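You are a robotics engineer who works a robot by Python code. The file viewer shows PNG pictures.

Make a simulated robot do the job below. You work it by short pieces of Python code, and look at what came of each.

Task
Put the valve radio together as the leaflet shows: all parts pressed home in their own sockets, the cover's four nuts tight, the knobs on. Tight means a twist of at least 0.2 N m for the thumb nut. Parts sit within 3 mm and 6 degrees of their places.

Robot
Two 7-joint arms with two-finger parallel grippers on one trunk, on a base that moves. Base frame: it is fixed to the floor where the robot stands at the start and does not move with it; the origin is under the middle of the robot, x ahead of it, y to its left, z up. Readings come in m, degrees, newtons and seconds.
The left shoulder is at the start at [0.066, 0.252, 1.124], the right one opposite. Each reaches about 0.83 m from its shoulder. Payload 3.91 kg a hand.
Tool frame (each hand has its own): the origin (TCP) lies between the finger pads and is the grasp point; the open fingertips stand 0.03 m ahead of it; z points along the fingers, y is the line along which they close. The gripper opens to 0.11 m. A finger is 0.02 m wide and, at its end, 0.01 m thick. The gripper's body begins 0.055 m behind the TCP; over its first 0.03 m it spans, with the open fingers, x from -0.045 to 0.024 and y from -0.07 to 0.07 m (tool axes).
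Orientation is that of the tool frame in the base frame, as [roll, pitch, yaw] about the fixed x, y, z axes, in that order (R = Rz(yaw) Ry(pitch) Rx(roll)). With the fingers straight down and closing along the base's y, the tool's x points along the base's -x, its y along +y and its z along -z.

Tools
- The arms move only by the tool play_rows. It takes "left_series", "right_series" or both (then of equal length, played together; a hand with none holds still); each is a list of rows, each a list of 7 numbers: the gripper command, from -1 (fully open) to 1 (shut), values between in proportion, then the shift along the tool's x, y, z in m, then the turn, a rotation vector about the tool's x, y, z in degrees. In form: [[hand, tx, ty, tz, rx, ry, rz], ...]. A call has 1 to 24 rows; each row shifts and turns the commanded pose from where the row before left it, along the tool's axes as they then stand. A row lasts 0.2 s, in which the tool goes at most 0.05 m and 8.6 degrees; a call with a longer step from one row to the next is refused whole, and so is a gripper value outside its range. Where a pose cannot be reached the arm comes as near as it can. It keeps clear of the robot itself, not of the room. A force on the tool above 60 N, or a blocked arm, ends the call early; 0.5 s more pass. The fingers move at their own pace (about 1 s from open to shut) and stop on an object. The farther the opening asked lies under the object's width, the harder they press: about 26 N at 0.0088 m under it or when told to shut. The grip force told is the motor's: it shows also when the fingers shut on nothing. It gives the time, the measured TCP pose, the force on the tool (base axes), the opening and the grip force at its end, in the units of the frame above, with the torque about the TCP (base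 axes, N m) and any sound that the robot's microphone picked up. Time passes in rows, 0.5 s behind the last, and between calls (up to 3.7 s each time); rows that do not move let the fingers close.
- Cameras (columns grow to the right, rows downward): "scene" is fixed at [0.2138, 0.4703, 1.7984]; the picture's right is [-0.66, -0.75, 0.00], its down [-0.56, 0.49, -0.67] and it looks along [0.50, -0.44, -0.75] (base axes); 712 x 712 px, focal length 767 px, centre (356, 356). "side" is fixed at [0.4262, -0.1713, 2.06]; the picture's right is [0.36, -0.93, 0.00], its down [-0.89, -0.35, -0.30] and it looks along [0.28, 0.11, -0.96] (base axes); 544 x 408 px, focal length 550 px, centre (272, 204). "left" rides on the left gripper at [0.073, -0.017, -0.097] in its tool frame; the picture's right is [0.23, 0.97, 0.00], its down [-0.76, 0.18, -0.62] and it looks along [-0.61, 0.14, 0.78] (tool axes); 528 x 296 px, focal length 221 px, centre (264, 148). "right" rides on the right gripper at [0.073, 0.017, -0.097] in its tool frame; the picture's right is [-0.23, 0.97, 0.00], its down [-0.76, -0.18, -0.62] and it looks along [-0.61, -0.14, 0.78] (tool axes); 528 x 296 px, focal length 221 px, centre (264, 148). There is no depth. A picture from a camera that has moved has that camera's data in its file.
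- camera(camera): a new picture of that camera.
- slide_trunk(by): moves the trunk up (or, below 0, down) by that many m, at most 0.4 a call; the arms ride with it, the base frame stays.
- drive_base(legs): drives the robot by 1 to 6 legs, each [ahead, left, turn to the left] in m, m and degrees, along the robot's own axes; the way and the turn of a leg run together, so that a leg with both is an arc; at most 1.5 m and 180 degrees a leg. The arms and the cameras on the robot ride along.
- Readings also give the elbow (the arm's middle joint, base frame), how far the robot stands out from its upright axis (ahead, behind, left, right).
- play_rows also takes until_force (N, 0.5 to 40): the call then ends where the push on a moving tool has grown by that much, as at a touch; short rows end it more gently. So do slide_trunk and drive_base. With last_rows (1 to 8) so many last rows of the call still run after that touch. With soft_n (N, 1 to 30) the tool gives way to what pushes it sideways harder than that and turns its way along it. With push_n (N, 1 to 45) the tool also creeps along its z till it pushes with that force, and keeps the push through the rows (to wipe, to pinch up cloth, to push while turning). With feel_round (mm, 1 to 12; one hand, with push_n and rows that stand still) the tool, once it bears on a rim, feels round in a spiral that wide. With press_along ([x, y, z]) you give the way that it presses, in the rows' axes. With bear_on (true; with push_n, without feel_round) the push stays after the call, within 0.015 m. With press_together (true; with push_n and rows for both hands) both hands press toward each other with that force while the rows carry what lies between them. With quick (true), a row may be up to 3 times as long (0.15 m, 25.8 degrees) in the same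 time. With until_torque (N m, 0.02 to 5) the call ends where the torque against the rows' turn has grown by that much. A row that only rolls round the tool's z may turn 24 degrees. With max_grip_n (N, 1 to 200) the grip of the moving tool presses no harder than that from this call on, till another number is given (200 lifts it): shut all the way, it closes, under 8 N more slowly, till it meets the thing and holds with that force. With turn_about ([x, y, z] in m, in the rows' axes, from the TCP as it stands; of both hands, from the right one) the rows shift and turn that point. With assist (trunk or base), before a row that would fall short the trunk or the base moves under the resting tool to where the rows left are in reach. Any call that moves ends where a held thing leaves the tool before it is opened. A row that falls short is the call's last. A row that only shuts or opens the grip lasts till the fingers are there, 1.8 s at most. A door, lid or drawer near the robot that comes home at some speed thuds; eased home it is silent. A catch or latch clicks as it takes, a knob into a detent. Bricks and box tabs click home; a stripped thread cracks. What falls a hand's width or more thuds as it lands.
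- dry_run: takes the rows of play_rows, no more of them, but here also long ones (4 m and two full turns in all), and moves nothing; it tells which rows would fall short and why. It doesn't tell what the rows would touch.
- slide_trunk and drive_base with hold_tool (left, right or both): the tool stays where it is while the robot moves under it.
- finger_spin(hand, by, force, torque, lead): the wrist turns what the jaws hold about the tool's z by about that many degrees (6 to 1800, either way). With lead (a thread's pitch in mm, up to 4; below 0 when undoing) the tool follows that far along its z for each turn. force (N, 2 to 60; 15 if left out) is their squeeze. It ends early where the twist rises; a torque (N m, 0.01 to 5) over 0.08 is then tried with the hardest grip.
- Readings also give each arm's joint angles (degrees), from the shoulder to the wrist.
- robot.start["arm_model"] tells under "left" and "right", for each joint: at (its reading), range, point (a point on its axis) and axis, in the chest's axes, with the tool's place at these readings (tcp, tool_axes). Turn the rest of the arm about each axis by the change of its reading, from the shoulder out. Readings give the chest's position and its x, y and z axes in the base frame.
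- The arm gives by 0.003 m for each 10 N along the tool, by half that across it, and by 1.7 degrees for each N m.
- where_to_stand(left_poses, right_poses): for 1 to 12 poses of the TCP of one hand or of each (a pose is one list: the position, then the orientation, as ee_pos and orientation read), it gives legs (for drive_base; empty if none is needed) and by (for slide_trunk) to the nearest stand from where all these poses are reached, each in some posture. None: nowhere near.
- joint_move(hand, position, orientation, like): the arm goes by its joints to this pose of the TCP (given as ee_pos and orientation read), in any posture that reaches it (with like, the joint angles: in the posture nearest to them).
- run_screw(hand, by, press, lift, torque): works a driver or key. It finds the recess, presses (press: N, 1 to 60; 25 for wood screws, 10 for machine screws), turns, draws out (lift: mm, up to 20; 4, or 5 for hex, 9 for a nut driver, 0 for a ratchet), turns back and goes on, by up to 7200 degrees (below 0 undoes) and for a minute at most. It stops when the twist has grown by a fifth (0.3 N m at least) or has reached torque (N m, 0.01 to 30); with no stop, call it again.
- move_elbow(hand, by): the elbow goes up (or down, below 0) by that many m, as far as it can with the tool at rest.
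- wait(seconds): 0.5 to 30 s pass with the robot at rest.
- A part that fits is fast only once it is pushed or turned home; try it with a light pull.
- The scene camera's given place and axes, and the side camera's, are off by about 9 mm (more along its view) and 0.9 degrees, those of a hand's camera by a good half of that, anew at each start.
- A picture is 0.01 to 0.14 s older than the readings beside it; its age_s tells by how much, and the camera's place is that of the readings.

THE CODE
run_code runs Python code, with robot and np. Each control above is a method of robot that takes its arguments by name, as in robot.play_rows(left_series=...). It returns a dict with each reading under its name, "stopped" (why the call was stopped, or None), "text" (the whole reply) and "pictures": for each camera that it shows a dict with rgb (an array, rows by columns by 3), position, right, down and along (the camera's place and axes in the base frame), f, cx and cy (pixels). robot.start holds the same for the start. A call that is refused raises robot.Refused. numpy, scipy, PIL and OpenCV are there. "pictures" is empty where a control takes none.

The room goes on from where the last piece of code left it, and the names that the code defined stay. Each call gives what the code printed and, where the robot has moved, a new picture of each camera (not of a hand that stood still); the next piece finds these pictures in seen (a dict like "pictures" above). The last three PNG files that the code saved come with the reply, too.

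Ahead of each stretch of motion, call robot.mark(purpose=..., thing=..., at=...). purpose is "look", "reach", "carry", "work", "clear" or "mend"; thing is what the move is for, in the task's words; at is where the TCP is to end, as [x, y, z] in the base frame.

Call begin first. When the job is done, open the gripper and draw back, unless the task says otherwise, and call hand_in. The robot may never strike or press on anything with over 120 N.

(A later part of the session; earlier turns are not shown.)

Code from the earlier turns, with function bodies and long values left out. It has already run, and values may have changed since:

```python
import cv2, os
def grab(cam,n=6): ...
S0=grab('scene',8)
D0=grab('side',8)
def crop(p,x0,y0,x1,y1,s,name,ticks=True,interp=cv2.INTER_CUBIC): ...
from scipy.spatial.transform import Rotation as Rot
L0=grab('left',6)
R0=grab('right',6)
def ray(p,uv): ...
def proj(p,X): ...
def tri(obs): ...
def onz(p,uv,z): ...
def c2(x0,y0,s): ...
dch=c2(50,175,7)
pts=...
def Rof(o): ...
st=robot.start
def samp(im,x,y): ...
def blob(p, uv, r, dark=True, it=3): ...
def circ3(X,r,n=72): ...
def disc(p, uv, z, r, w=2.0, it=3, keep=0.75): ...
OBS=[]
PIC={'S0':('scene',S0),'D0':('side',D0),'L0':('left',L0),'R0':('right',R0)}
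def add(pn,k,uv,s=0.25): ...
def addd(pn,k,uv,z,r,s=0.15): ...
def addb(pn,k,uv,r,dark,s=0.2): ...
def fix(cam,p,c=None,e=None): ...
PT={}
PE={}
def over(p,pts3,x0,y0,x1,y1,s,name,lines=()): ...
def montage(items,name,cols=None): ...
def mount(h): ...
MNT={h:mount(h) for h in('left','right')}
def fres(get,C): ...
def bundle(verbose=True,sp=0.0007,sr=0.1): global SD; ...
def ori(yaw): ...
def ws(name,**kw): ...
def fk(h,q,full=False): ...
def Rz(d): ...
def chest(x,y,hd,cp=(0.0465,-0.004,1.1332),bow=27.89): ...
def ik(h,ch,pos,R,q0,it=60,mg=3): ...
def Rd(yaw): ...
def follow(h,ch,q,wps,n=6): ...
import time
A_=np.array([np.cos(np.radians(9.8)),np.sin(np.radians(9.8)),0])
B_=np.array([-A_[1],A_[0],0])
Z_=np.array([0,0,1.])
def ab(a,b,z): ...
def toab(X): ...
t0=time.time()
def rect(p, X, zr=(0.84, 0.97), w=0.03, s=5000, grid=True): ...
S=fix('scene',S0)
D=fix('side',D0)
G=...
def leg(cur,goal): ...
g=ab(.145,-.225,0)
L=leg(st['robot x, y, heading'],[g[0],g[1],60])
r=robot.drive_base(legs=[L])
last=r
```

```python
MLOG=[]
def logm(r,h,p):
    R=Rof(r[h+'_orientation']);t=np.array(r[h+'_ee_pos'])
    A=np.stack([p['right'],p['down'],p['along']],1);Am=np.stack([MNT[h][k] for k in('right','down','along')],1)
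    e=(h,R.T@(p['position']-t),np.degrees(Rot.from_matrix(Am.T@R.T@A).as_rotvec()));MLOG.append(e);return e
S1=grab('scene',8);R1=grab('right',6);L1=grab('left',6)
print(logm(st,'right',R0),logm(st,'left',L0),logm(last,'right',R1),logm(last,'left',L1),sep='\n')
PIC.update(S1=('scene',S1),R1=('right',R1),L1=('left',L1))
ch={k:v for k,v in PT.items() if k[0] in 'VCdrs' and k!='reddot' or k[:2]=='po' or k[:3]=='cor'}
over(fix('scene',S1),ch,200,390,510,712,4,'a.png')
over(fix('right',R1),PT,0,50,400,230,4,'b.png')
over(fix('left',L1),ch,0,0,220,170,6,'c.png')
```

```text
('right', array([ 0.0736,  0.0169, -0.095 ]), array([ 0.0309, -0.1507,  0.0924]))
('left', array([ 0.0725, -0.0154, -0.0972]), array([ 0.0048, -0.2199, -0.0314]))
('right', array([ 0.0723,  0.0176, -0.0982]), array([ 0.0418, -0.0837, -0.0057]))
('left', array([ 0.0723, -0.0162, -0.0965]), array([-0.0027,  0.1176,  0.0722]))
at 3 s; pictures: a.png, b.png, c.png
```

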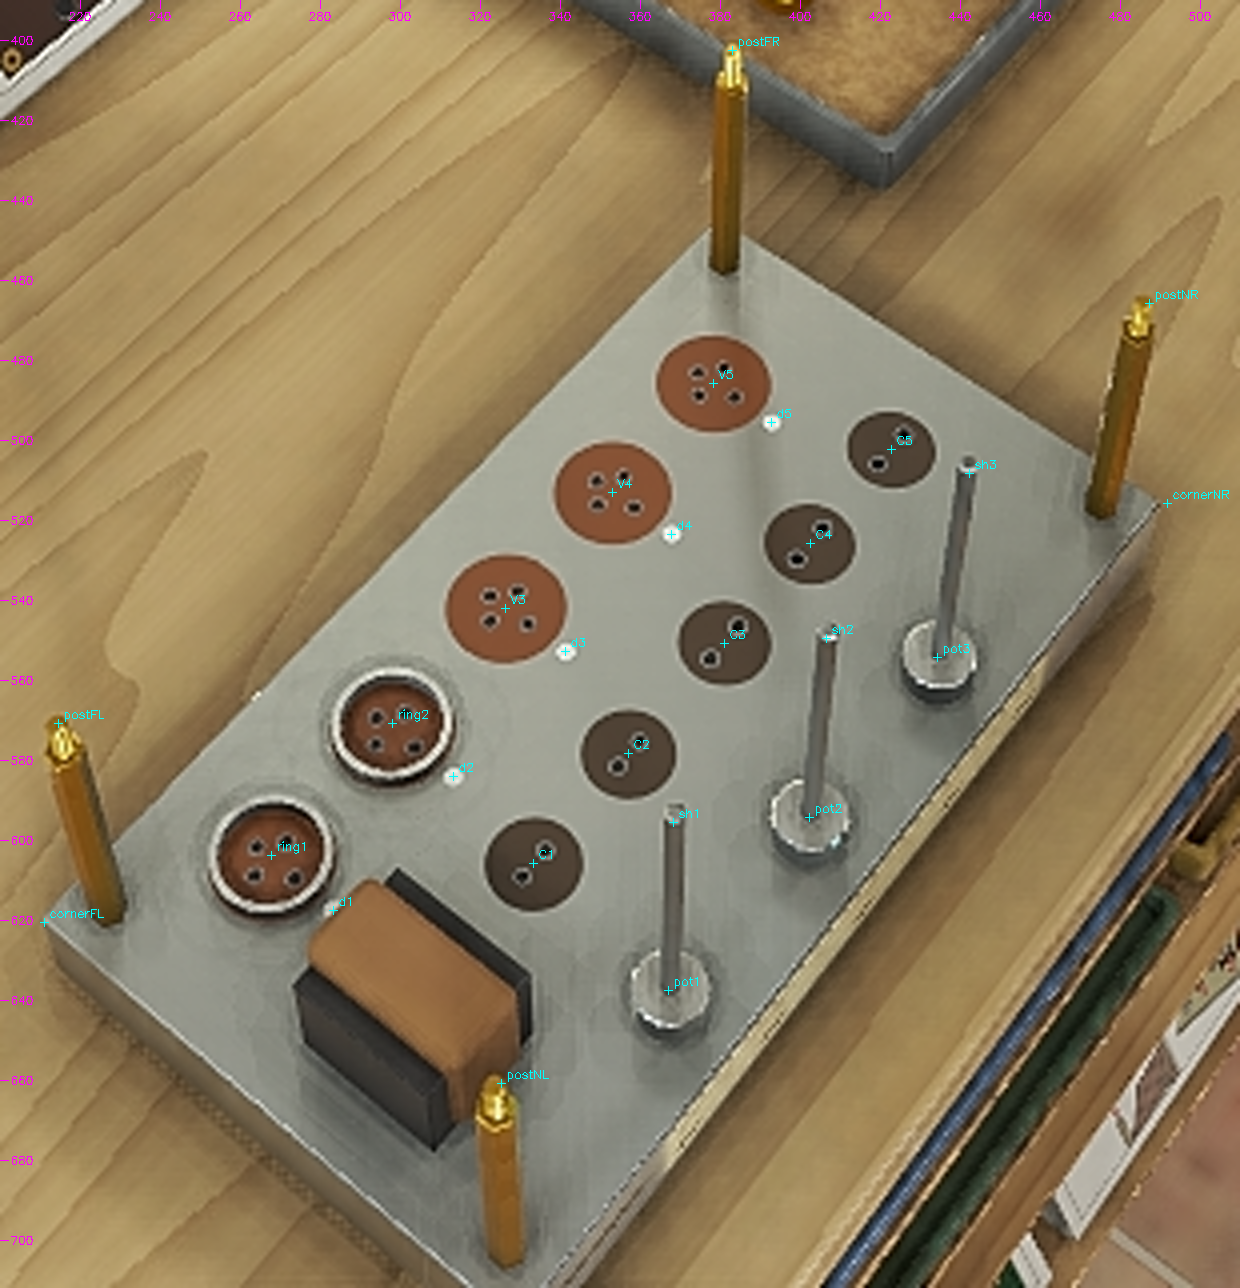

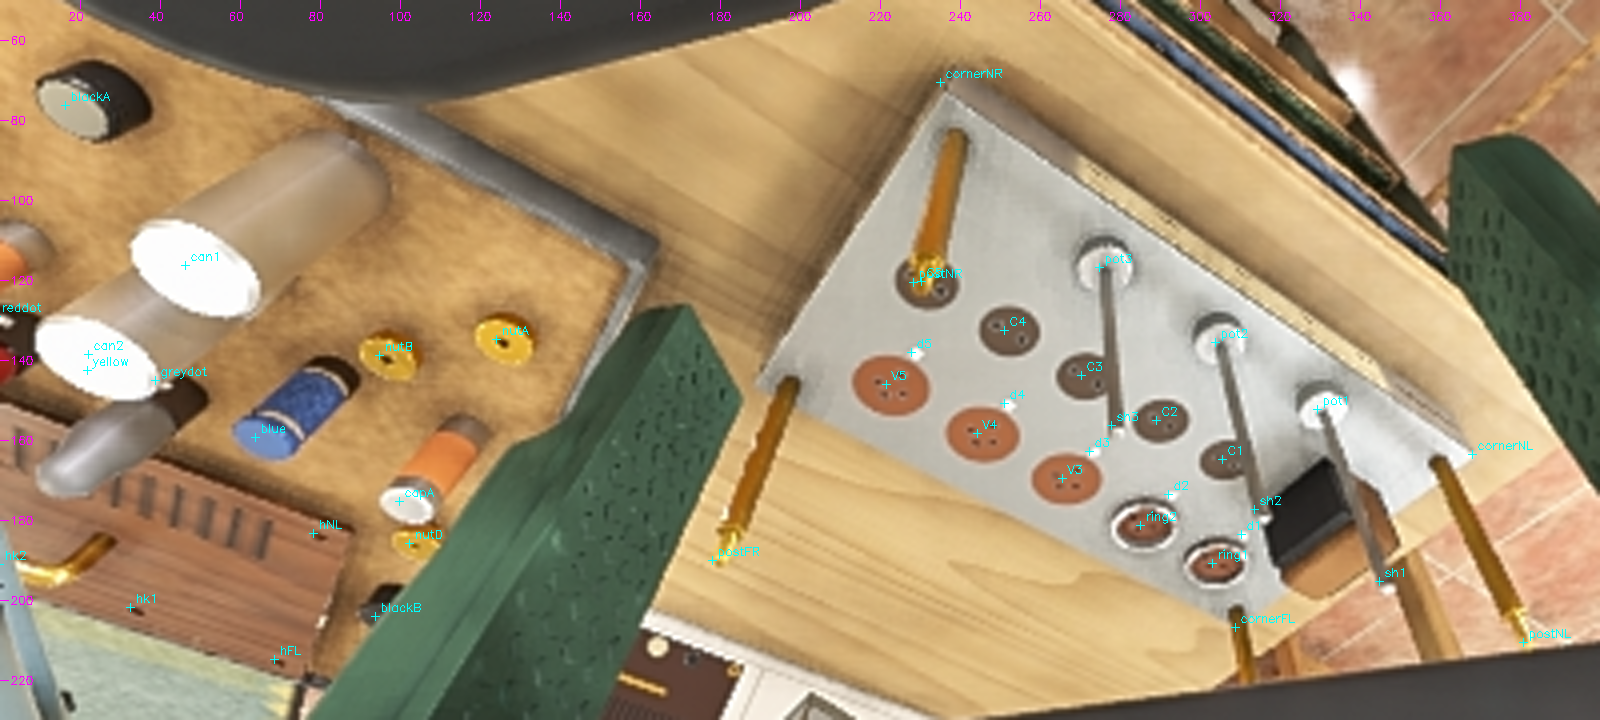

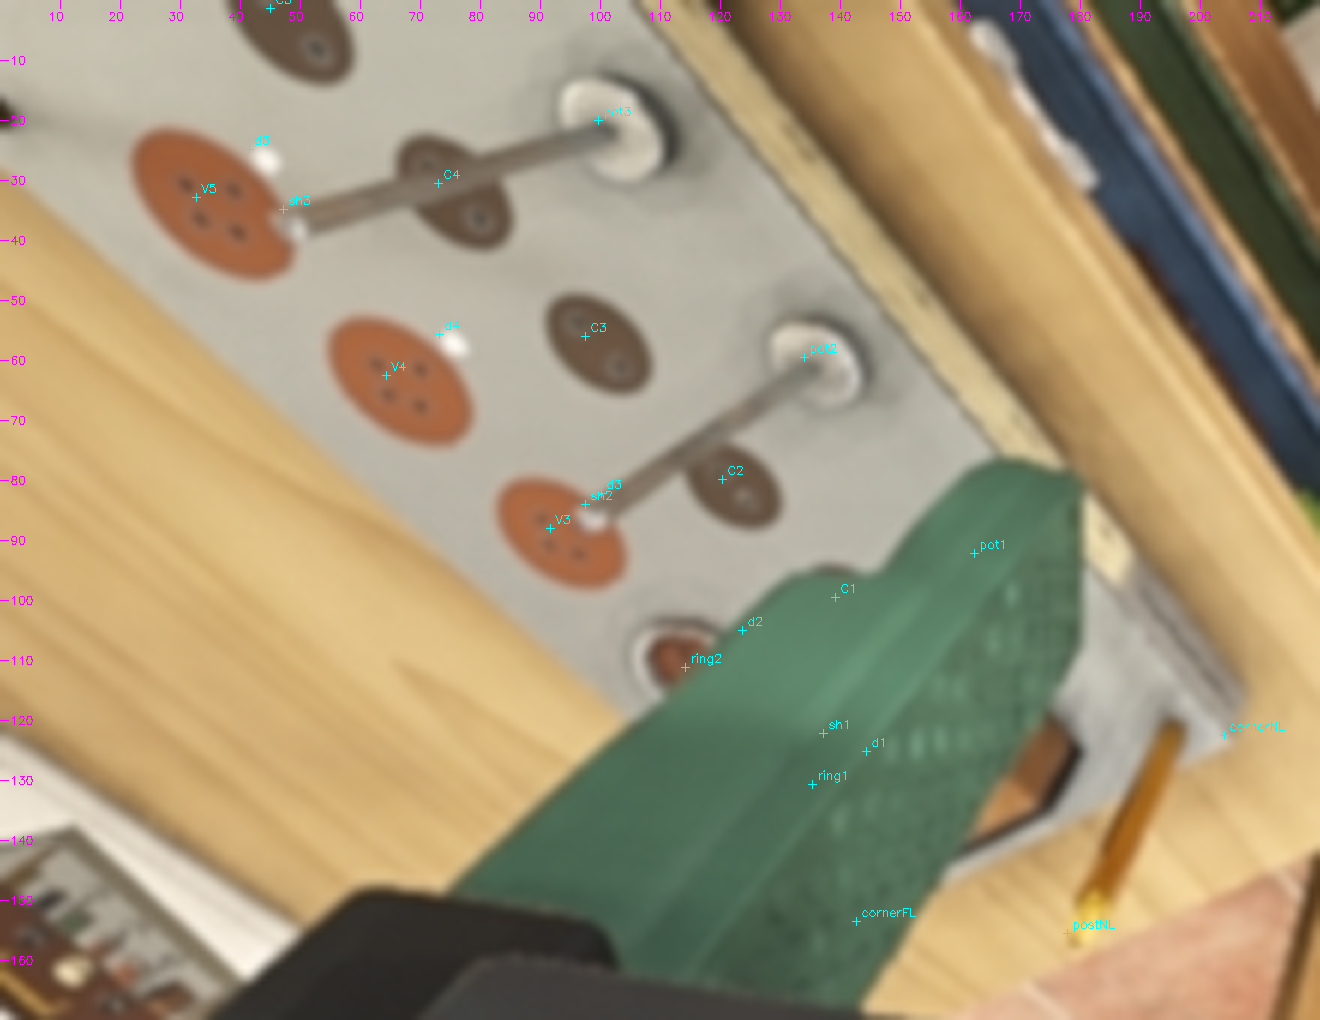

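```python
RAD={'V':.0200,'C':.0151}
def cam(pn): return fix(PIC[pn][0],PIC[pn][1],None,PE.get(pn))
def auto(pn,names,off=(0,0),s=.15,quiet=True):
    q=cam(pn)
    for k in names:
        X=PT[k];uv=proj(q,X)+off;px=q['f']/((X-q['position'])@q['along'])
        if k[0] in 'VC' and len(k)==2:
            c,rr,e=disc(q,uv,X[2],RAD[k[0]],w=max(2,.002*px));sg=s*max(1,px/600)
        elif k in TOPR:
            c,rr,e=disc(q,uv,X[2],TOPR[k],w=max(2,.002*px));sg=.35*max(1,px/600)
        elif k[0]=='d' or k.endswith('dot'):
            c=blob(q,uv,max(2,.0045*px),False);rr=e=0;sg=.22*max(1,px/600)
        else:
            c=blob(q,uv,max(2,.0045*px),True);rr=e=0;sg=.25*max(1,px/600)
        if not quiet or np.linalg.norm(c-uv)>1.5 or e>.3: print(pn,k,np.round(c-uv,2),round(rr,4),round(e,2))
        add(pn,k,c,sg)
TOPR=dict(blue=.013,yellow=.013,green=.013,can1=.021,can2=.021,capA=.012,capB=.012,cream=.02)
OBS[:]=[o for o in OBS if not(o[0]=='S0' and o[1]=='C2') and not (o[1][:4]=='post' and o[0]=='R0') and not o[1].startswith('corner')]
auto('S1',['C1','C2','C3','C4','C5'],quiet=False)
s1=c2(200,390,4)
for k,uv in dict(postNR=(1143,302),postNL=(493,1083),sh1=(675,811),sh2=(828,630),sh3=(968,464)).items(): add('S1',k,s1(*uv),.5)
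auto('R1',['V5','V4','V3','C4','d5','d4','nutA','nutB','hNL','hk1','hFL','can1','can2','blue'],off=(1.2,.5),quiet=False)
r1=c2(0,50,4)
for k,uv in dict(sh3=(1118,432),sh2=(1265,518),sh1=(1388,587),postFR=(718,562)).items(): add('R1',k,r1(*uv),.6)
auto('L1',['V4','C3','d5','d4'],off=(2.3,1.4),quiet=False)
l1=c2(0,0,6)
for k,uv in dict(sh3=(297,228),sh2=(594,519)).items(): add('L1',k,l1(*uv),.8)
bundle()
for k in sorted(PT): print(k,PT[k],toab(PT[k]),np.round(SD[k]*1e3,1) if k in SD else '')
```

```text
S1 C1 [0.1  0.07] 0.0153 0.1
S1 C2 [0.09 0.07] 0.0152 0.11
S1 C3 [ 0.05 -0.01] 0.0152 0.11
S1 C4 [-0.05  0.01] 0.0152 0.11
S1 C5 [ 0.09 -0.05] 0.0152 0.08
R1 V5 [ 0.09 -0.  ] 0.0198 0.09
R1 V4 [ 0.09 -0.02] 0.0197 0.09
R1 V3 [-0.04 -0.08] 0.0197 0.08
R1 C4 [0.15 0.03] 0.0149 0.08
R1 d5 [0.12 0.01] 0 0
R1 d4 [-0.09 -0.11] 0 0
R1 nutA [0.46 0.54] 0 0
R1 nutB [0.54 0.56] 0 0
R1 hNL [0.51 0.47] 0 0
R1 hk1 [0.43 0.59] 0 0
R1 hFL [0.05 0.43] 0 0
R1 can1 [1.45 0.48] 0.0213 0.24
R1 can2 [1.18 0.54] 0.0218 0.23
R1 blue [0.78 0.38] 0.0131 0.16
L1 V4 [ 0.17 -0.01] 0.0194 0.04
L1 C3 [-0.01  0.04] 0.0146 0.04
L1 d5 [0.6  0.34] 0 0
L1 d4 [ 0.2 -0. ] 0 0
S0 rms 0.11  []
D0 rms 0.17  []
L0 rms 0.31 [0.4 0.3 0.1] []
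R0 rms 0.1 [ 0.2 -0.3 -0.2] []
S1 rms 0.22  []
R1 rms 0.16 [-0.2 -0.2 -0. ] []
L1 rms 0.26 [-0.3 -0.3 -0.3] []
cost 37.65922057375313 190
scene [ 7.3  4.5 14.5] [1.45 0.21 0.21] sd [2.5 2.1 4. ] [0.12 0.15 0.15]
side [-4.  -5.8 -4.7] [-0.44  0.34 -0.14] sd [3.2 3.3 4.6] [0.16 0.17 0.17]
left [-4.1  3.   5. ] [0.4  0.19 0.06] sd [0.6 0.6 0.9] [0.16 0.18 0.15]
right [-0.6 -3.7 15.5] [ 0.6  -0.13 -0.26] sd [0.5 0.5 0.8] [0.15 0.16 0.15]
C1 [0.5511 0.2008 0.8771] [0.5772 0.1041 0.8771] [1.6 1.5 2.3]
C2 [0.5592 0.1544 0.877 ] [0.5773 0.0569 0.877 ] [1.6 1.3 2.3]
C3 [0.5678 0.1049 0.8771] [0.5774 0.0067 0.8771] [1.6 1.2 2.3]
C4 [0.5759 0.0585 0.8771] [ 0.5775 -0.0404  0.8771] [1.6 1.1 2.3]
C5 [0.5841 0.012  0.877 ] [ 0.5776 -0.0876  0.877 ] [1.6 1.1 2.3]
V3 [0.625  0.1504 0.877 ] [0.6414 0.0418 0.877 ] [1.9 1.4 2.3]
V4 [0.6346 0.095  0.877 ] [ 0.6415 -0.0144  0.877 ] [1.9 1.3 2.3]
V5 [0.6443 0.0397 0.877 ] [ 0.6417 -0.0705  0.877 ] [1.9 1.2 2.3]
ambdot [ 0.9641 -0.429   0.8685] [ 0.877  -0.5868  0.8685] [4.1 3.4 2.6]
blackA [ 0.7772 -0.2902  0.8767] [ 0.7165 -0.4183  0.8767] [3.  2.5 2.8]
blackB [ 1.0366 -0.0692  0.8767] [ 1.0097 -0.2446  0.8767] [4.4 2.4 2.8]
blue [ 0.8687 -0.1674  0.9122] [ 0.8276 -0.3128  0.9122] [3.2 2.  2.2]
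can1 [ 0.7455 -0.2076  0.9434] [ 0.6993 -0.3315  0.9434] [2.5 1.8 2. ]
can2 [ 0.8229 -0.2237  0.9434] [ 0.7728 -0.3605  0.9434] [3.  2.1 2. ]
capA [ 0.8564 -0.1003  0.9167] [ 0.8269 -0.2446  0.9167] [3.1 1.9 2.3]
capB [ 0.8919 -0.3023  0.9167] [ 0.8274 -0.4497  0.9167] [3.5 2.6 2.3]
clrdot [ 0.9515 -0.3617  0.8697] [ 0.876  -0.5184  0.8697] [4.  3.1 2.8]
cornerFL [0.6377 0.3236 0.8787] [0.6835 0.2103 0.8787] 
cornerNL [0.4523 0.2905 0.8787] [0.4951 0.2093 0.8787] 
cornerNR [ 0.5083 -0.0447  0.8787] [ 0.4933 -0.1306  0.8787] 
cream [ 0.8347 -0.4032  0.8743] [ 0.7539 -0.5394  0.8743] [3.4 3.1 2.9]
d1 [0.5803 0.2567 0.877 ] [0.6155 0.1542 0.877 ] [1.8 1.8 2.3]
d2 [0.5901 0.2011 0.877 ] [0.6157 0.0978 0.877 ] [1.8 1.5 2.3]
d3 [0.5997 0.146  0.877 ] [0.6158 0.0418 0.877 ] [1.8 1.4 2.3]
d4 [0.6094 0.0907 0.877 ] [ 0.616  -0.0143  0.877 ] [1.8 1.2 2.3]
d5 [0.6192 0.0353 0.877 ] [ 0.6161 -0.0706  0.877 ] [1.8 1.2 2.3]
green [ 0.9036 -0.3694  0.9122] [ 0.8275 -0.5178  0.9122] [3.6 2.9 2.2]
greydot [ 0.9284 -0.2268  0.8685] [ 0.8763 -0.3815  0.8685] [3.7 2.4 2.6]
hFL [ 1.1506 -0.0999  0.87  ] [ 1.1168 -0.2943  0.87  ] [4.9 2.7 2.6]
hFR [ 1.2038 -0.4071  0.8701] [ 1.1169 -0.6061  0.8701] [5.4 3.8 2.6]
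hNL [ 0.992  -0.1266  0.87  ] [ 0.956  -0.2936  0.87  ] [3.9 2.3 2.5]
hNR [ 1.0458 -0.4346  0.87  ] [ 0.9566 -0.6062  0.87  ] [4.5 3.6 2.6]
hk1 [ 1.1574 -0.1852  0.87  ] [ 1.109  -0.3795  0.87  ] [5.  2.9 2.6]
hk2 [ 1.1691 -0.2548  0.87  ] [ 1.1087 -0.4501  0.87  ] [5.1 3.1 2.6]
hk3 [ 1.1813 -0.3242  0.87  ] [ 1.1088 -0.5205  0.87  ] [5.3 3.4 2.6]
nutA [ 0.7695 -0.1128  0.8705] [ 0.739  -0.2421  0.8705] [2.6 1.6 2.4]
nutB [ 0.8232 -0.1501  0.8704] [ 0.7856 -0.288   0.8704] [3.  1.9 2.4]
nutC [ 0.8291 -0.3373  0.8704] [ 0.7596 -0.4735  0.8704] [3.1 2.6 2.4]
nutD [ 0.9575 -0.0821  0.8704] [ 0.9296 -0.2438  0.8704] [3.7 2.1 2.4]
postFL [0.6255 0.3081 0.9971] [0.6688 0.1971 0.9971] [2.1 2.1 1.8]
postFR [0.6799 0.0021 0.9971] [ 0.6703 -0.1136  0.9971] [2.1 1.3 1.8]
postNL [0.4681 0.2809 0.9971] [0.5091 0.1971 0.9971] [1.4 1.8 1.8]
postNR [ 0.5212 -0.0253  0.9971] [ 0.5093 -0.1136  0.9971] [1.3 1.1 1.8]
pot1 [0.4907 0.1988 0.8873] [0.5174 0.1124 0.8873] [1.5 1.5 2.4]
pot2 [0.5025 0.1293 0.8873] [0.5172 0.0418 0.8873] [1.5 1.3 2.4]
pot3 [0.5149 0.0602 0.8873] [ 0.5176 -0.0283  0.8873] [1.5 1.1 2.4]
reddot [ 0.9408 -0.2944  0.8685] [ 0.877  -0.4502  0.8685] [3.8 2.7 2.6]
ring1 [0.6054 0.2612 0.8812] [0.641  0.1543 0.8812] [2.1 1.9 2.7]
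ring2 [0.6154 0.2056 0.8812] [0.6414 0.0979 0.8812] [2.  1.7 2.7]
sh1 [0.4904 0.1981 1.0018] [0.5169 0.1118 1.0018] [1.3 1.4 1.7]
sh2 [0.5023 0.1293 1.0018] [0.517  0.0419 1.0018] [1.3 1.1 1.7]
sh3 [0.5141 0.0604 1.0017] [ 0.5168 -0.028   1.0017] [1.3 1.  1.7]
yellow [ 0.8803 -0.235   0.9122] [ 0.8274 -0.3814  0.9122] [3.3 2.3 2.2]
at 3 s; pictures: none, as the robot has not moved
```

```python
S=cam('S1');D=cam('D0')
def height(p,uv,X):
    o,d=ray(p,uv);t=((X[:2]-o[:2])@d[:2])/(d[:2]@d[:2]);return (o+t*d)[2]
X=onz(S,s1(435,1150),.877);print(toab(X),height(S,s1(435,1093),X))
X=onz(S,s1(305,1040),.877);print(toab(X),height(S,s1(293,985),X))
for a,b in (((370,880),(405,405)),((310,950),(315,398)),((455,1062),(262,575))):
    X,e=tri([(S,s1(*a)),(D,dch(*b))]);print(toab(X),e)
YAW=9.85
def pose(r,h='right'):
    return np.array(r[h+'_ee_pos']),Rof(r[h+'_orientation'])
def campose(h,p):
    A=np.stack([p['right'],p['down'],p['along']],1);u,_,vt=np.linalg.svd(A);A=u@vt
    Am=np.stack([MNT[h][k] for k in('right','down','along')],1);R=A@Am.T
    return np.array(p['position'])-R@MNT[h]['position'],R
def fkpose(r,h='right'):
    t,R=fk(h,r[h+'_joint angles']);Rc=np.array(r['chest axes']).T
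    return np.array(r['chest position'])+Rc@t,Rc@R
def best(r,h='right'):
    t,R=pose(r,h)
    if h in r.get('pictures',{}):
        t2,R2=campose(h,r['pictures'][h]);t=.35*t+.65*t2;R=Rot.from_matrix([R,R2]).mean([.35,.65]).as_matrix()
    return t,R
def yawof(R): return np.degrees(np.arctan2(-R[1,0],-R[0,0]))
def gcmd(w): return float(np.clip(1-2*w/.11,-1,1))
def plan(t0,R0_,wps,R1_=None,turn=None,vmax=.046,wmax=8.3,rad=.05,acc=.02,rspan=(0,1),vend=None):
    """rounded polyline through wps; the hand turns over rspan of the way. Returns the poses of the rows."""
    Pn=[np.array(t0,float)]+[np.array(w,float) for w in wps];pl=[Pn[0]]
    for i in range(1,len(Pn)-1):
        a,b,c=Pn[i-1],Pn[i],Pn[i+1];la_,lc=np.linalg.norm(a-b),np.linalg.norm(c-b)
        ri=rad[i-1] if np.ndim(rad) else rad
        ra=min(ri,la_*(.95 if i==1 else .5));rc=min(ri,lc*(.95 if i==len(Pn)-2 else .5))
        p0=b+(a-b)*ra/la_;p2=b+(c-b)*rc/lc
        for s in np.linspace(0,1,21): pl.append((1-s)**2*p0+2*s*(1-s)*b+s*s*p2)
    pl.append(Pn[-1]);pl=np.array(pl);sl=np.r_[0,np.cumsum(np.linalg.norm(np.diff(pl,axis=0),axis=1))];Lt=max(sl[-1],1e-9)
    R1_=R0_ if R1_ is None else R1_
    tz=0 if turn is None else turn
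    rv=Rot.from_matrix((Rz(tz)@R0_).T@R1_).as_rotvec();ang=np.hypot(tz,np.degrees(np.linalg.norm(rv)))
    u=np.linspace(0,1,801);fr=np.clip((u-rspan[0])/(rspan[1]-rspan[0]),0,1)
    v=np.full(len(u),vmax/Lt);inr=(u>=rspan[0])&(u<=rspan[1])
    if ang>1e-6: v[inr]=np.minimum(v[inr],wmax/ang*(rspan[1]-rspan[0]))
    a=acc/Lt
    if ang>20: a=min(a,5/ang) if Lt<.05 else a
    v=np.minimum(v,np.sqrt(2*a*u)+.25*a);v=np.minimum(v,np.sqrt(2*a*(1-u))+.15*a)
    T=np.r_[0,np.cumsum(np.diff(u)/(.5*(v[1:]+v[:-1])))];n=max(1,int(np.ceil(T[-1])))
    us=np.interp(np.linspace(0,T[-1],n+1)[1:],T,u);out=[]
    for x in us:
        f=np.interp(x,u,fr)
        out.append((np.array([np.interp(x*Lt,sl,pl[:,k]) for k in range(3)]),Rz(tz*f)@R0_@Rot.from_rotvec(rv*f).as_matrix()))
    return out
def torows(t0,R0_,poses,g):
    rows=[];t,R=np.array(t0),R0_
    for i,(t1,R1_) in enumerate(poses):
        gi=g[i] if np.ndim(g) else g
        rows.append([float(gi)]+[float(x) for x in R.T@(t1-t)]+[float(x) for x in np.degrees(Rot.from_matrix(R.T@R1_).as_rotvec())]);t,R=t1,R1_
    return rows
t,R=best(last);print(t,yawof(R),fkpose(last)[0])
for k,b in dict(grey=-.3815,red=-.4499,clr=-.5182,amb=-.5866).items(): G[k]=ab(.8918,b,.8575)
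G['wht']=ab(.8275,-.5862,.8575)
for yw in (YAW-90,YAW-150):
    ps=plan(t,R,[[.70,-.24,1.12],G['red']+[0,0,.17]],Rd(yw),turn=yw-yawof(R));print(len(ps))
    rows=torows(t,R,ps,gcmd(.06))
    print(robot.dry_run(right_series=rows[:24])['text'])
```

```text
[0.5434 0.1891 0.877 ] 0.9186297678491917
[0.5949 0.1891 0.877 ] 0.9165966529414129
[0.5987 0.1543 0.9232] [array([-1.3571, -0.7454]), array([0.0444, 0.8501])]
[0.5961 0.1813 0.9254] [array([-0.5183, -0.2836]), array([0.0187, 0.3186])]
[0.5407 0.1802 0.9283] [array([0.0332, 0.0183]), array([-0.0004, -0.0202])]
[ 0.4344 -0.0503  1.1542] 58.80000000000002 [ 0.4354 -0.0502  1.1545]
18
right hand would fall short: row 7, 8, 9, 10, 11 (row 7: joint 1, 6 at its end (1 is at the shoulder); short by 0.019 m and 4.0 degrees; another posture of the arm reaches the last pose; with assist the robot looks for a place from which the rows are in reach)
25
right hand would fall short: row 9, 10, 11, 12, 13, 14 (row 9: joint 1, 6 at its end (1 is at the shoulder); short by 0.004 m and 1.0 degrees; another posture of the arm reaches the last pose; with assist the robot looks for a place from which the rows are in reach)
at 3 s; pictures: scene, side
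```

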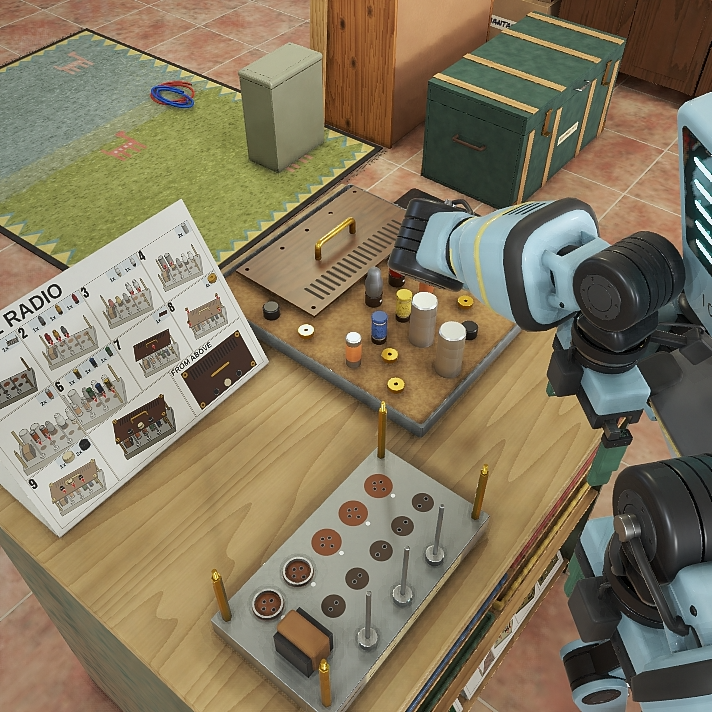

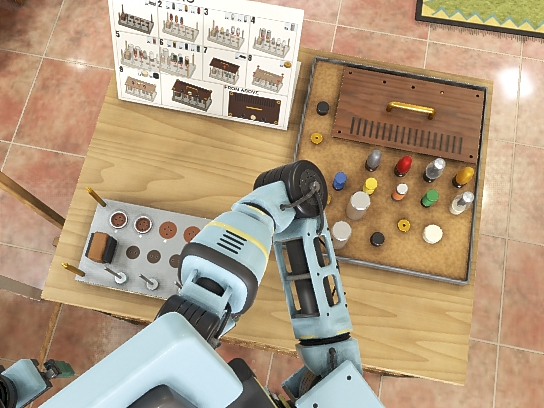

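```python
def dry(t,R,seq,h='right'):
    # seq: list of (pos, yaw); long rows
    poses=[];y=yawof(R)
    for p,yw in seq:
        n=int(abs(yw-y)//100)+1;p0=poses[-1][0] if poses else t
        for i in range(1,n+1): poses.append((p0+(np.array(p)-p0)*i/n,Rd(y+(yw-y)*i/n)))
        y=yw
    return robot.dry_run(**{h+'_series':torows(t,R,poses,0)})['text']
V={i+1:ab(.6414,.0418+.0562*(2-i),.877) for i in range(5)}
up=lambda X,z:np.array([X[0],X[1],z])
for yw in (YAW-90,YAW-150):
  for zc in (1.04,1.07):
    print(yw,zc,dry(t,R,[([.60,-.12,1.07],10),(up(G['red'],1.03),yw),(up(G['red'],.9),yw),(up(G['red'],zc),yw),(up(V[1],zc),yw),(up(V[1],.92),yw),(up(V[1],zc),yw),(up(G['amb'],zc),YAW-90),(up(G['amb'],.9),YAW-90)]))
```

```text
-80.15 1.04 every row is in reach
-80.15 1.07 every row is in reach
-140.15 1.04 every row is in reach
-140.15 1.07 every row is in reach
at 3 s; pictures: scene, side
```

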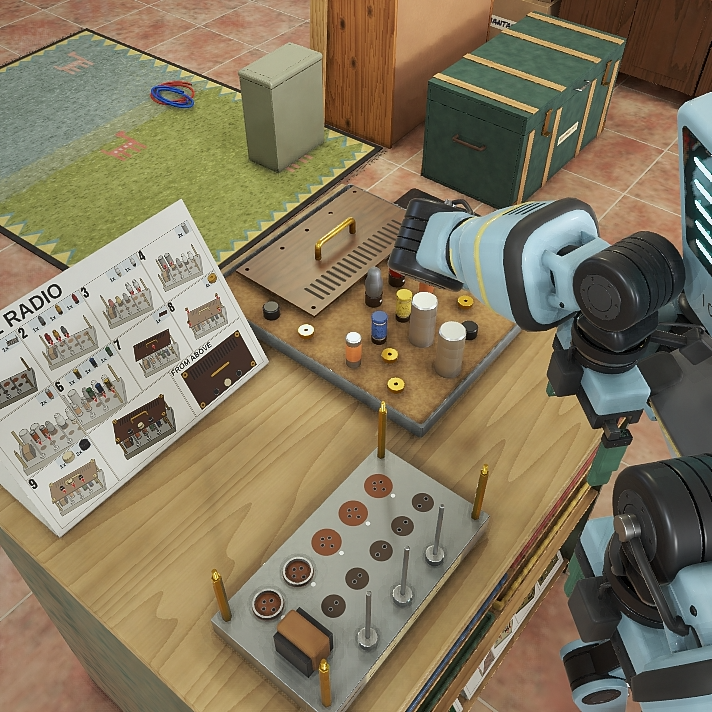

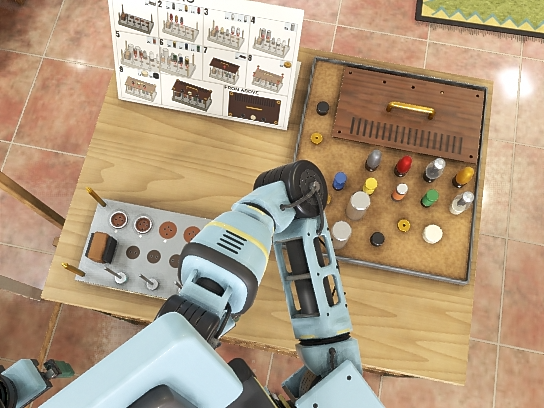

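```python
def toolcam(h='right'): return fix(h,MNT[h])
def onx(q,uv,x):
    o,d=ray(q,uv);return o+d*(x-o[0])/d[0]
q=toolcam()
for uv in ((363.2,86.2),(375,83.5),(387,88),(404,106),(421,107),(440,122),(470,150),(508,181),(469,187),(520,182)): print(uv,onx(q,uv,.01))
CUR={}
def show(r,h='right'):
    t,R=best(r,h);e=Rot.from_matrix(Rd(yawof(R)).T@R).as_rotvec()
    print('t',r['t'],'stop:',r['stopped'],'| ab',toab(t),'yaw %.1f'%yawof(R),'tilt',np.round(np.degrees(e[:2]),2),'F',r[h+'_wrist_force'],'M',r[h+'_moment'],'w',r[h+'_gripper_width'],'gf',r[h+'_finger_force'])
    print('   q',r[h+'_joint angles'],'elb',r[h+'_elbow'],'chest',r['chest position'])
    known=('t:','left_','right_','trunk','robot x','stands','chest')
    for l in r['text'].split('\n'):
        if not l.startswith(known): print('   >>',l)
def play(rows,h='right',**kw):
    global last
    for i in range(0,len(rows),24):
        last=robot.play_rows(**{h+'_series':rows[i:i+24]},**kw)
        if last['stopped']: break
    show(last,h);return last
t,R=best(last);yw=YAW-90
goal=up(G['red'],1.0)
ps=plan(t,R,[[.60,-.13,1.07],up(G['red']-.03*A_,1.045),goal],Rd(yw),turn=yw-yawof(R),rad=[.1,.08],rspan=(0,.95));print(len(ps))
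g=np.linspace(-1,gcmd(.054),len(ps))
rows=torows(t,R,ps,g);d=robot.dry_run(right_series=rows)['text'];print(d)
if d.startswith('every'):
    robot.mark(purpose='reach',thing='red valve',at=[float(x) for x in up(G['red'],.902)])
    play(rows);CUR['t'],CUR['R']=ps[-1];print(toab(goal))
```

```text
(363.2, 86.2) [0.01   0.0551 0.0297]
(375, 83.5) [0.01   0.0612 0.03  ]
(387, 88) [0.01   0.0641 0.0226]
(404, 106) [0.01   0.0632 0.0037]
(421, 107) [0.01   0.0684 0.0006]
(440, 122) [ 0.01    0.0688 -0.0115]
(470, 150) [ 0.01   0.068 -0.028]
(508, 181) [ 0.01    0.0683 -0.0413]
(469, 187) [ 0.01    0.0588 -0.0416]
(520, 182) [ 0.01    0.0705 -0.0421]
19
every row is in reach
t 7.4 stop: None | ab [ 0.8915 -0.4506  0.9999] yaw -80.1 tilt [0.2 0.2] F [0.2, -0.8, -0.2] M [0.01, 0.0, 0.0] w 0.0544 gf 0.0
   q [105.7, 98.1, -68.2, 79.4, -89.7, 99.9, -59.4] elb [0.7039, -0.4662, 1.1384] chest [0.2048, -0.1632, 1.1331]
   >> right joints allow a turn about the tool's z of: [230.0, -110.0]
[ 0.8918 -0.4499  1.    ]
at 7 s; pictures: scene, right, side
```

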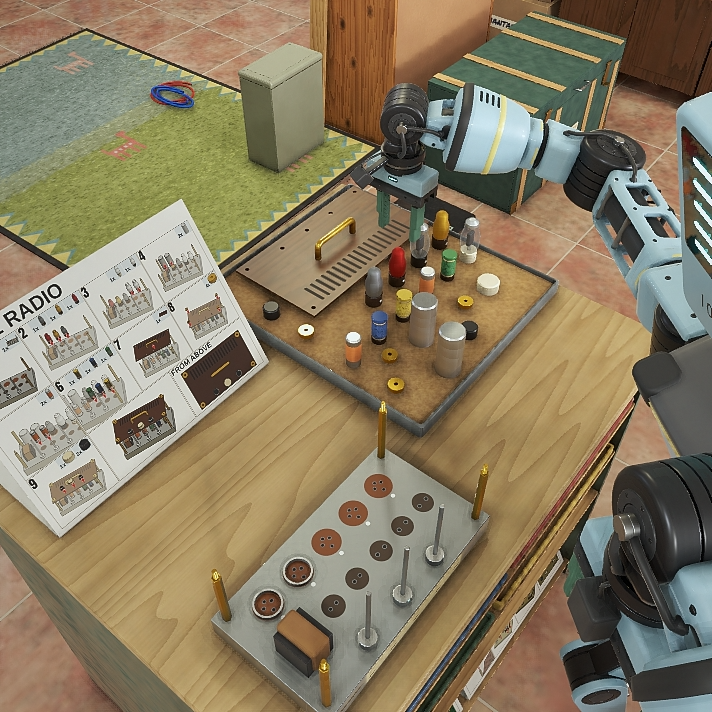

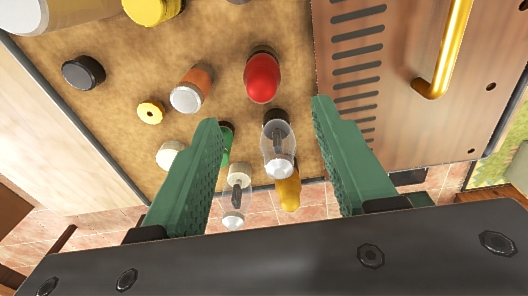

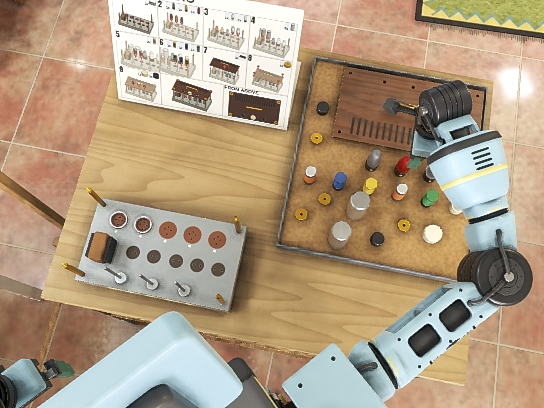

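```python
R2=grab('right',5);PIC['R2']=('right',R2);print(logm(last,'right',R2))
CORK=.8575
def valve_lines(X,z0):
    return [circ3(up(X,z0+h),r) for h,r in ((0,.015),(.023,.015),(.043,.015),(.068,.0105))]
over(cam('R2'),PT,40,0,528,240,3,'a.png',valve_lines(G['red'],CORK))
over(cam('R2'),{k:PT[k] for k in('reddot','clrdot')},220,30,320,190,8,'b.png',valve_lines(G['red'],CORK)+[circ3(up(G['clr'],CORK),.015)])
```

```text
('right', array([ 0.0728,  0.0169, -0.0971]), array([ 0.0342, -0.0418,  0.0112]))
at 7 s; pictures: a.png, b.png
```

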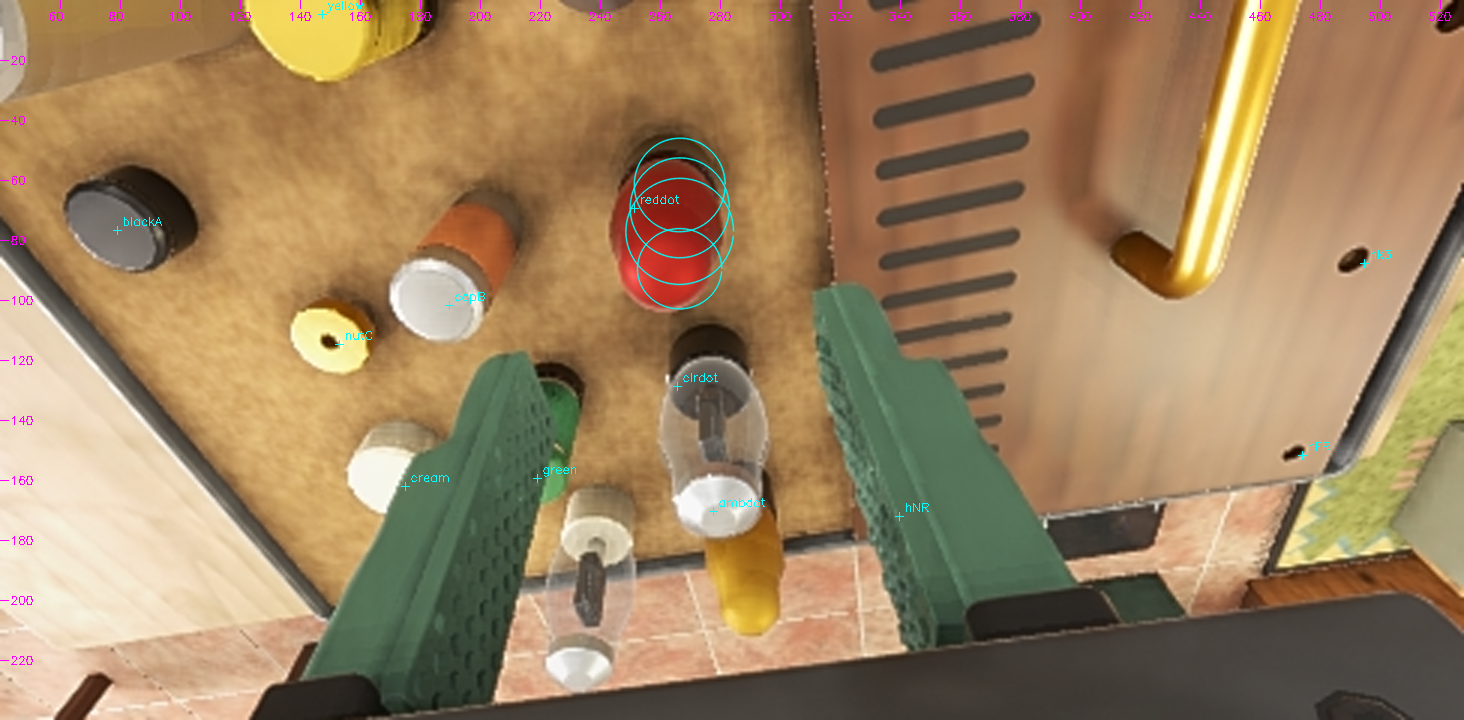

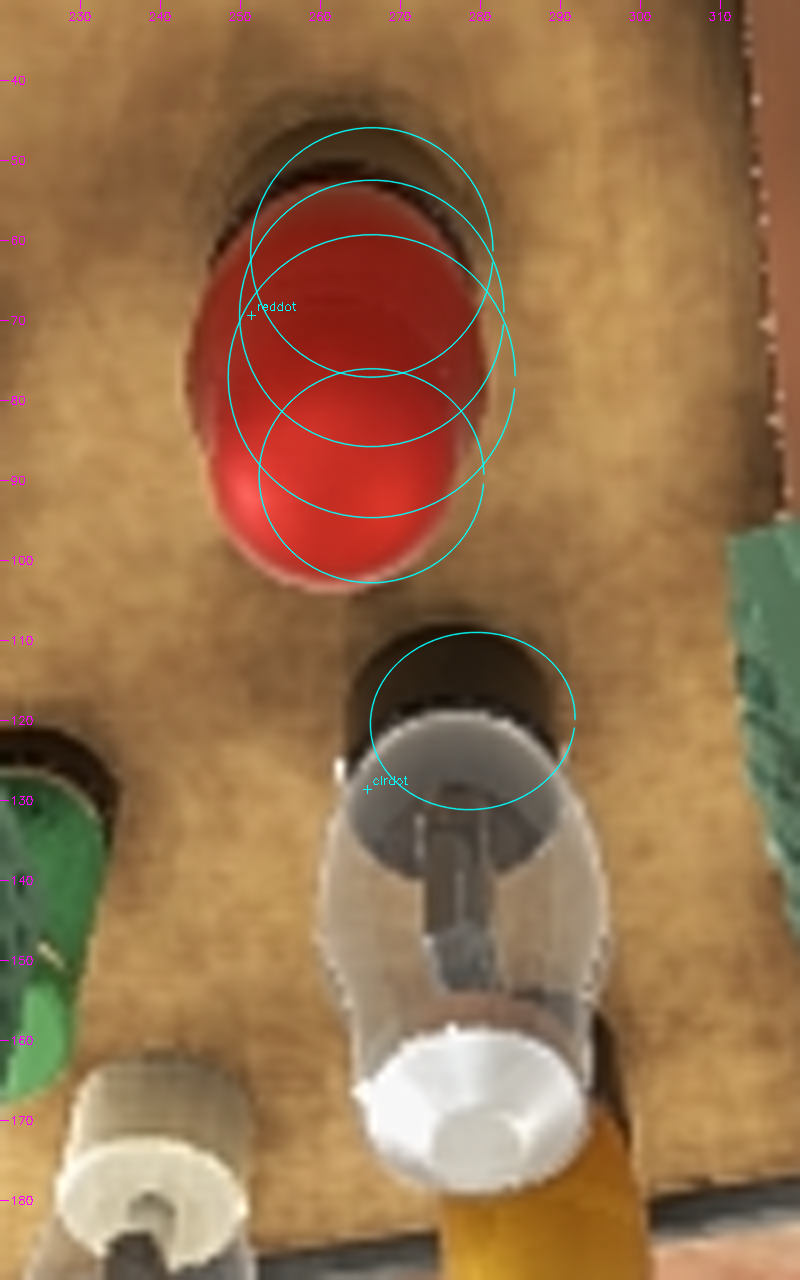

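```python
TOPR.update(blackA=.0125,blackB=.0125)
auto('R2',['nutC','hk3','hFR','capB','blackA'],off=(-3.5,-1),quiet=False)
add('R2','clrdot',(220+339/8,30+769/8),.4)
bundle()
for k in ('C1','V3','V5','capB','nutC','reddot','clrdot','hFR','hNL','postFL'): print(k,toab(PT[k]),np.round(SD[k]*1e3,1))
G['red']=up(PT['reddot']+.0153*A_,CORK)
over(cam('R2'),{k:PT[k] for k in('reddot','clrdot')},150,30,330,190,7,'b.png',valve_lines(G['red'],CORK)+[circ3(up(PT['clrdot']+.0153*A_,CORK),.015),circ3(up(PT['capB'],CORK),.0125),circ3(PT['capB'],.012)])
```

```text
R2 nutC [0.16 0.26] 0 0
R2 hk3 [0.25 0.07] 0 0
R2 hFR [0.51 0.22] 0 0
R2 capB [-0.56  0.21] 0.0124 0.14
R2 blackA [1.72 1.49] 0.0125 0.25
S0 rms 0.14  []
D0 rms 0.18  []
L0 rms 0.32 [0.4 0.2 0.1] []
R0 rms 0.09 [ 0.2 -0.4 -0.1] []
S1 rms 0.24  []
R1 rms 0.17 [ 0.  -0.3  0.1] []
L1 rms 0.3 [-0.3 -0.3 -0.3] []
R2 rms 0.37 [ 0.1  0.2 -0.2] []
cost 43.47151681303308 202
scene [ 7.8  3.8 17.2] [1.39 0.24 0.22] sd [2.1 1.9 2.1] [0.09 0.1  0.11]
side [-3.2 -5.1 -1. ] [-0.48  0.27 -0.11] sd [3.  3.  1.7] [0.14 0.14 0.1 ]
left [-4.2  3.   5.1] [0.43 0.19 0.09] sd [0.6 0.6 0.9] [0.15 0.14 0.12]
right [-0.6 -3.7 15.4] [ 0.59 -0.1  -0.23] sd [0.5 0.5 0.8] [0.13 0.11 0.1 ]
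C1 [0.5761 0.1036 0.8783] [0.9 0.9 1.1]
V3 [0.64   0.0415 0.8783] [0.9 0.8 1.1]
V5 [ 0.6402 -0.0704  0.8783] [0.8 0.7 1.1]
capB [ 0.825  -0.4481  0.9175] [0.9 0.9 1.2]
nutC [ 0.7573 -0.4716  0.8715] [0.8 0.8 1.1]
reddot [ 0.8742 -0.4484  0.8695] [1.2 1.1 1.4]
clrdot [ 0.873  -0.5155  0.8707] [0.9 1.1 1.4]
hFR [ 1.1128 -0.6036  0.871 ] [1.5 1.4 1.3]
hNL [ 0.953  -0.2926  0.871 ] [1.2 0.9 1.3]
postFL [0.6675 0.1961 0.9979] [1.3 1.1 1.2]
at 7 s; pictures: b.png
```

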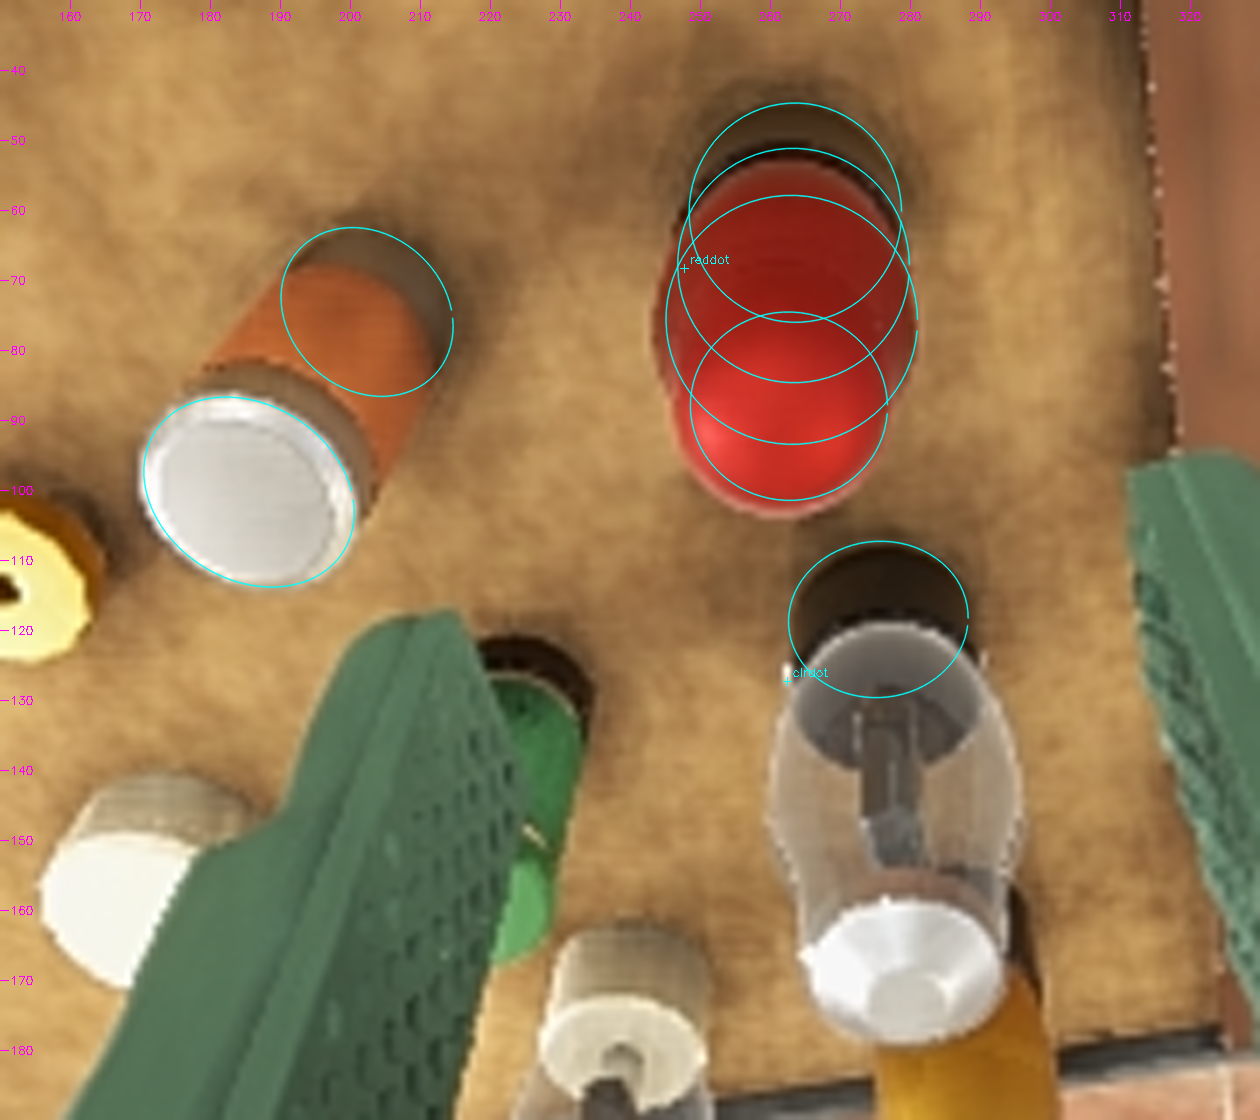

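```python
CORK=.8585;DECK=.8783
G['red']=ab(.8888,-.4484,CORK)
def go(wps,g,yaw=None,R1_=None,tail=(),g0=None,run=True,pk={},**kw):
    t,R=CUR['t'],CUR['R'];turn=None
    if yaw is not None:
        y0=CUR.get('yaw',yawof(R));turn=yaw-y0;R1_=Rd(yaw) if R1_ is None else R1_
    ps=plan(t,R,wps,R1_,turn=turn,**pk)
    gs=g(len(ps)) if callable(g) else g
    rows=torows(t,R,ps,gs)+[list(map(float,x)) for x in tail]
    if not run: return rows
    r=play(rows,**kw)
    if yaw is not None: CUR['yaw']=yaw
    if r['stopped'] or kw.get('push_n') or kw.get('soft_n'): sync(r)
    else: CUR['t'],CUR['R']=ps[-1]
    print('   rows',len(rows),'err mm',np.round(toab(best(r)[0]-CUR['t'])*1e3,1))
    return r
def sync(r):
    CUR['t'],CUR['R']=best(r);y=yawof(CUR['R']);CUR['yaw']=y+360*round((CUR['yaw']-y)/360)
CUR['yaw']=YAW-90
Z=lambda g:[g,0,0,0,0,0,0]
go([up(G['red'],.97),up(G['red'],CORK+.047)],gcmd(.054),tail=[Z(1)],pk=dict(vmax=.03,acc=.012))
```

```text
t 9.7 stop: None | ab [ 0.8882 -0.4494  0.9054] yaw -80.1 tilt [0.1 0.2] F [1.5, -0.8, 2.5] M [-0.05, -0.06, 0.03] w 0.0301 gf 26.3
   q [98.2, 99.8, -78.1, 82.2, -85.3, 82.5, -58.7] elb [0.7037, -0.4677, 1.1374] chest [0.2055, -0.1637, 1.1281]
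   >> right joints allow a turn about the tool's z of: [230.0, -110.0]
   rows 6 err mm [-0.6 -1.  -0.1]
at 10 s; pictures: scene, right, side
```

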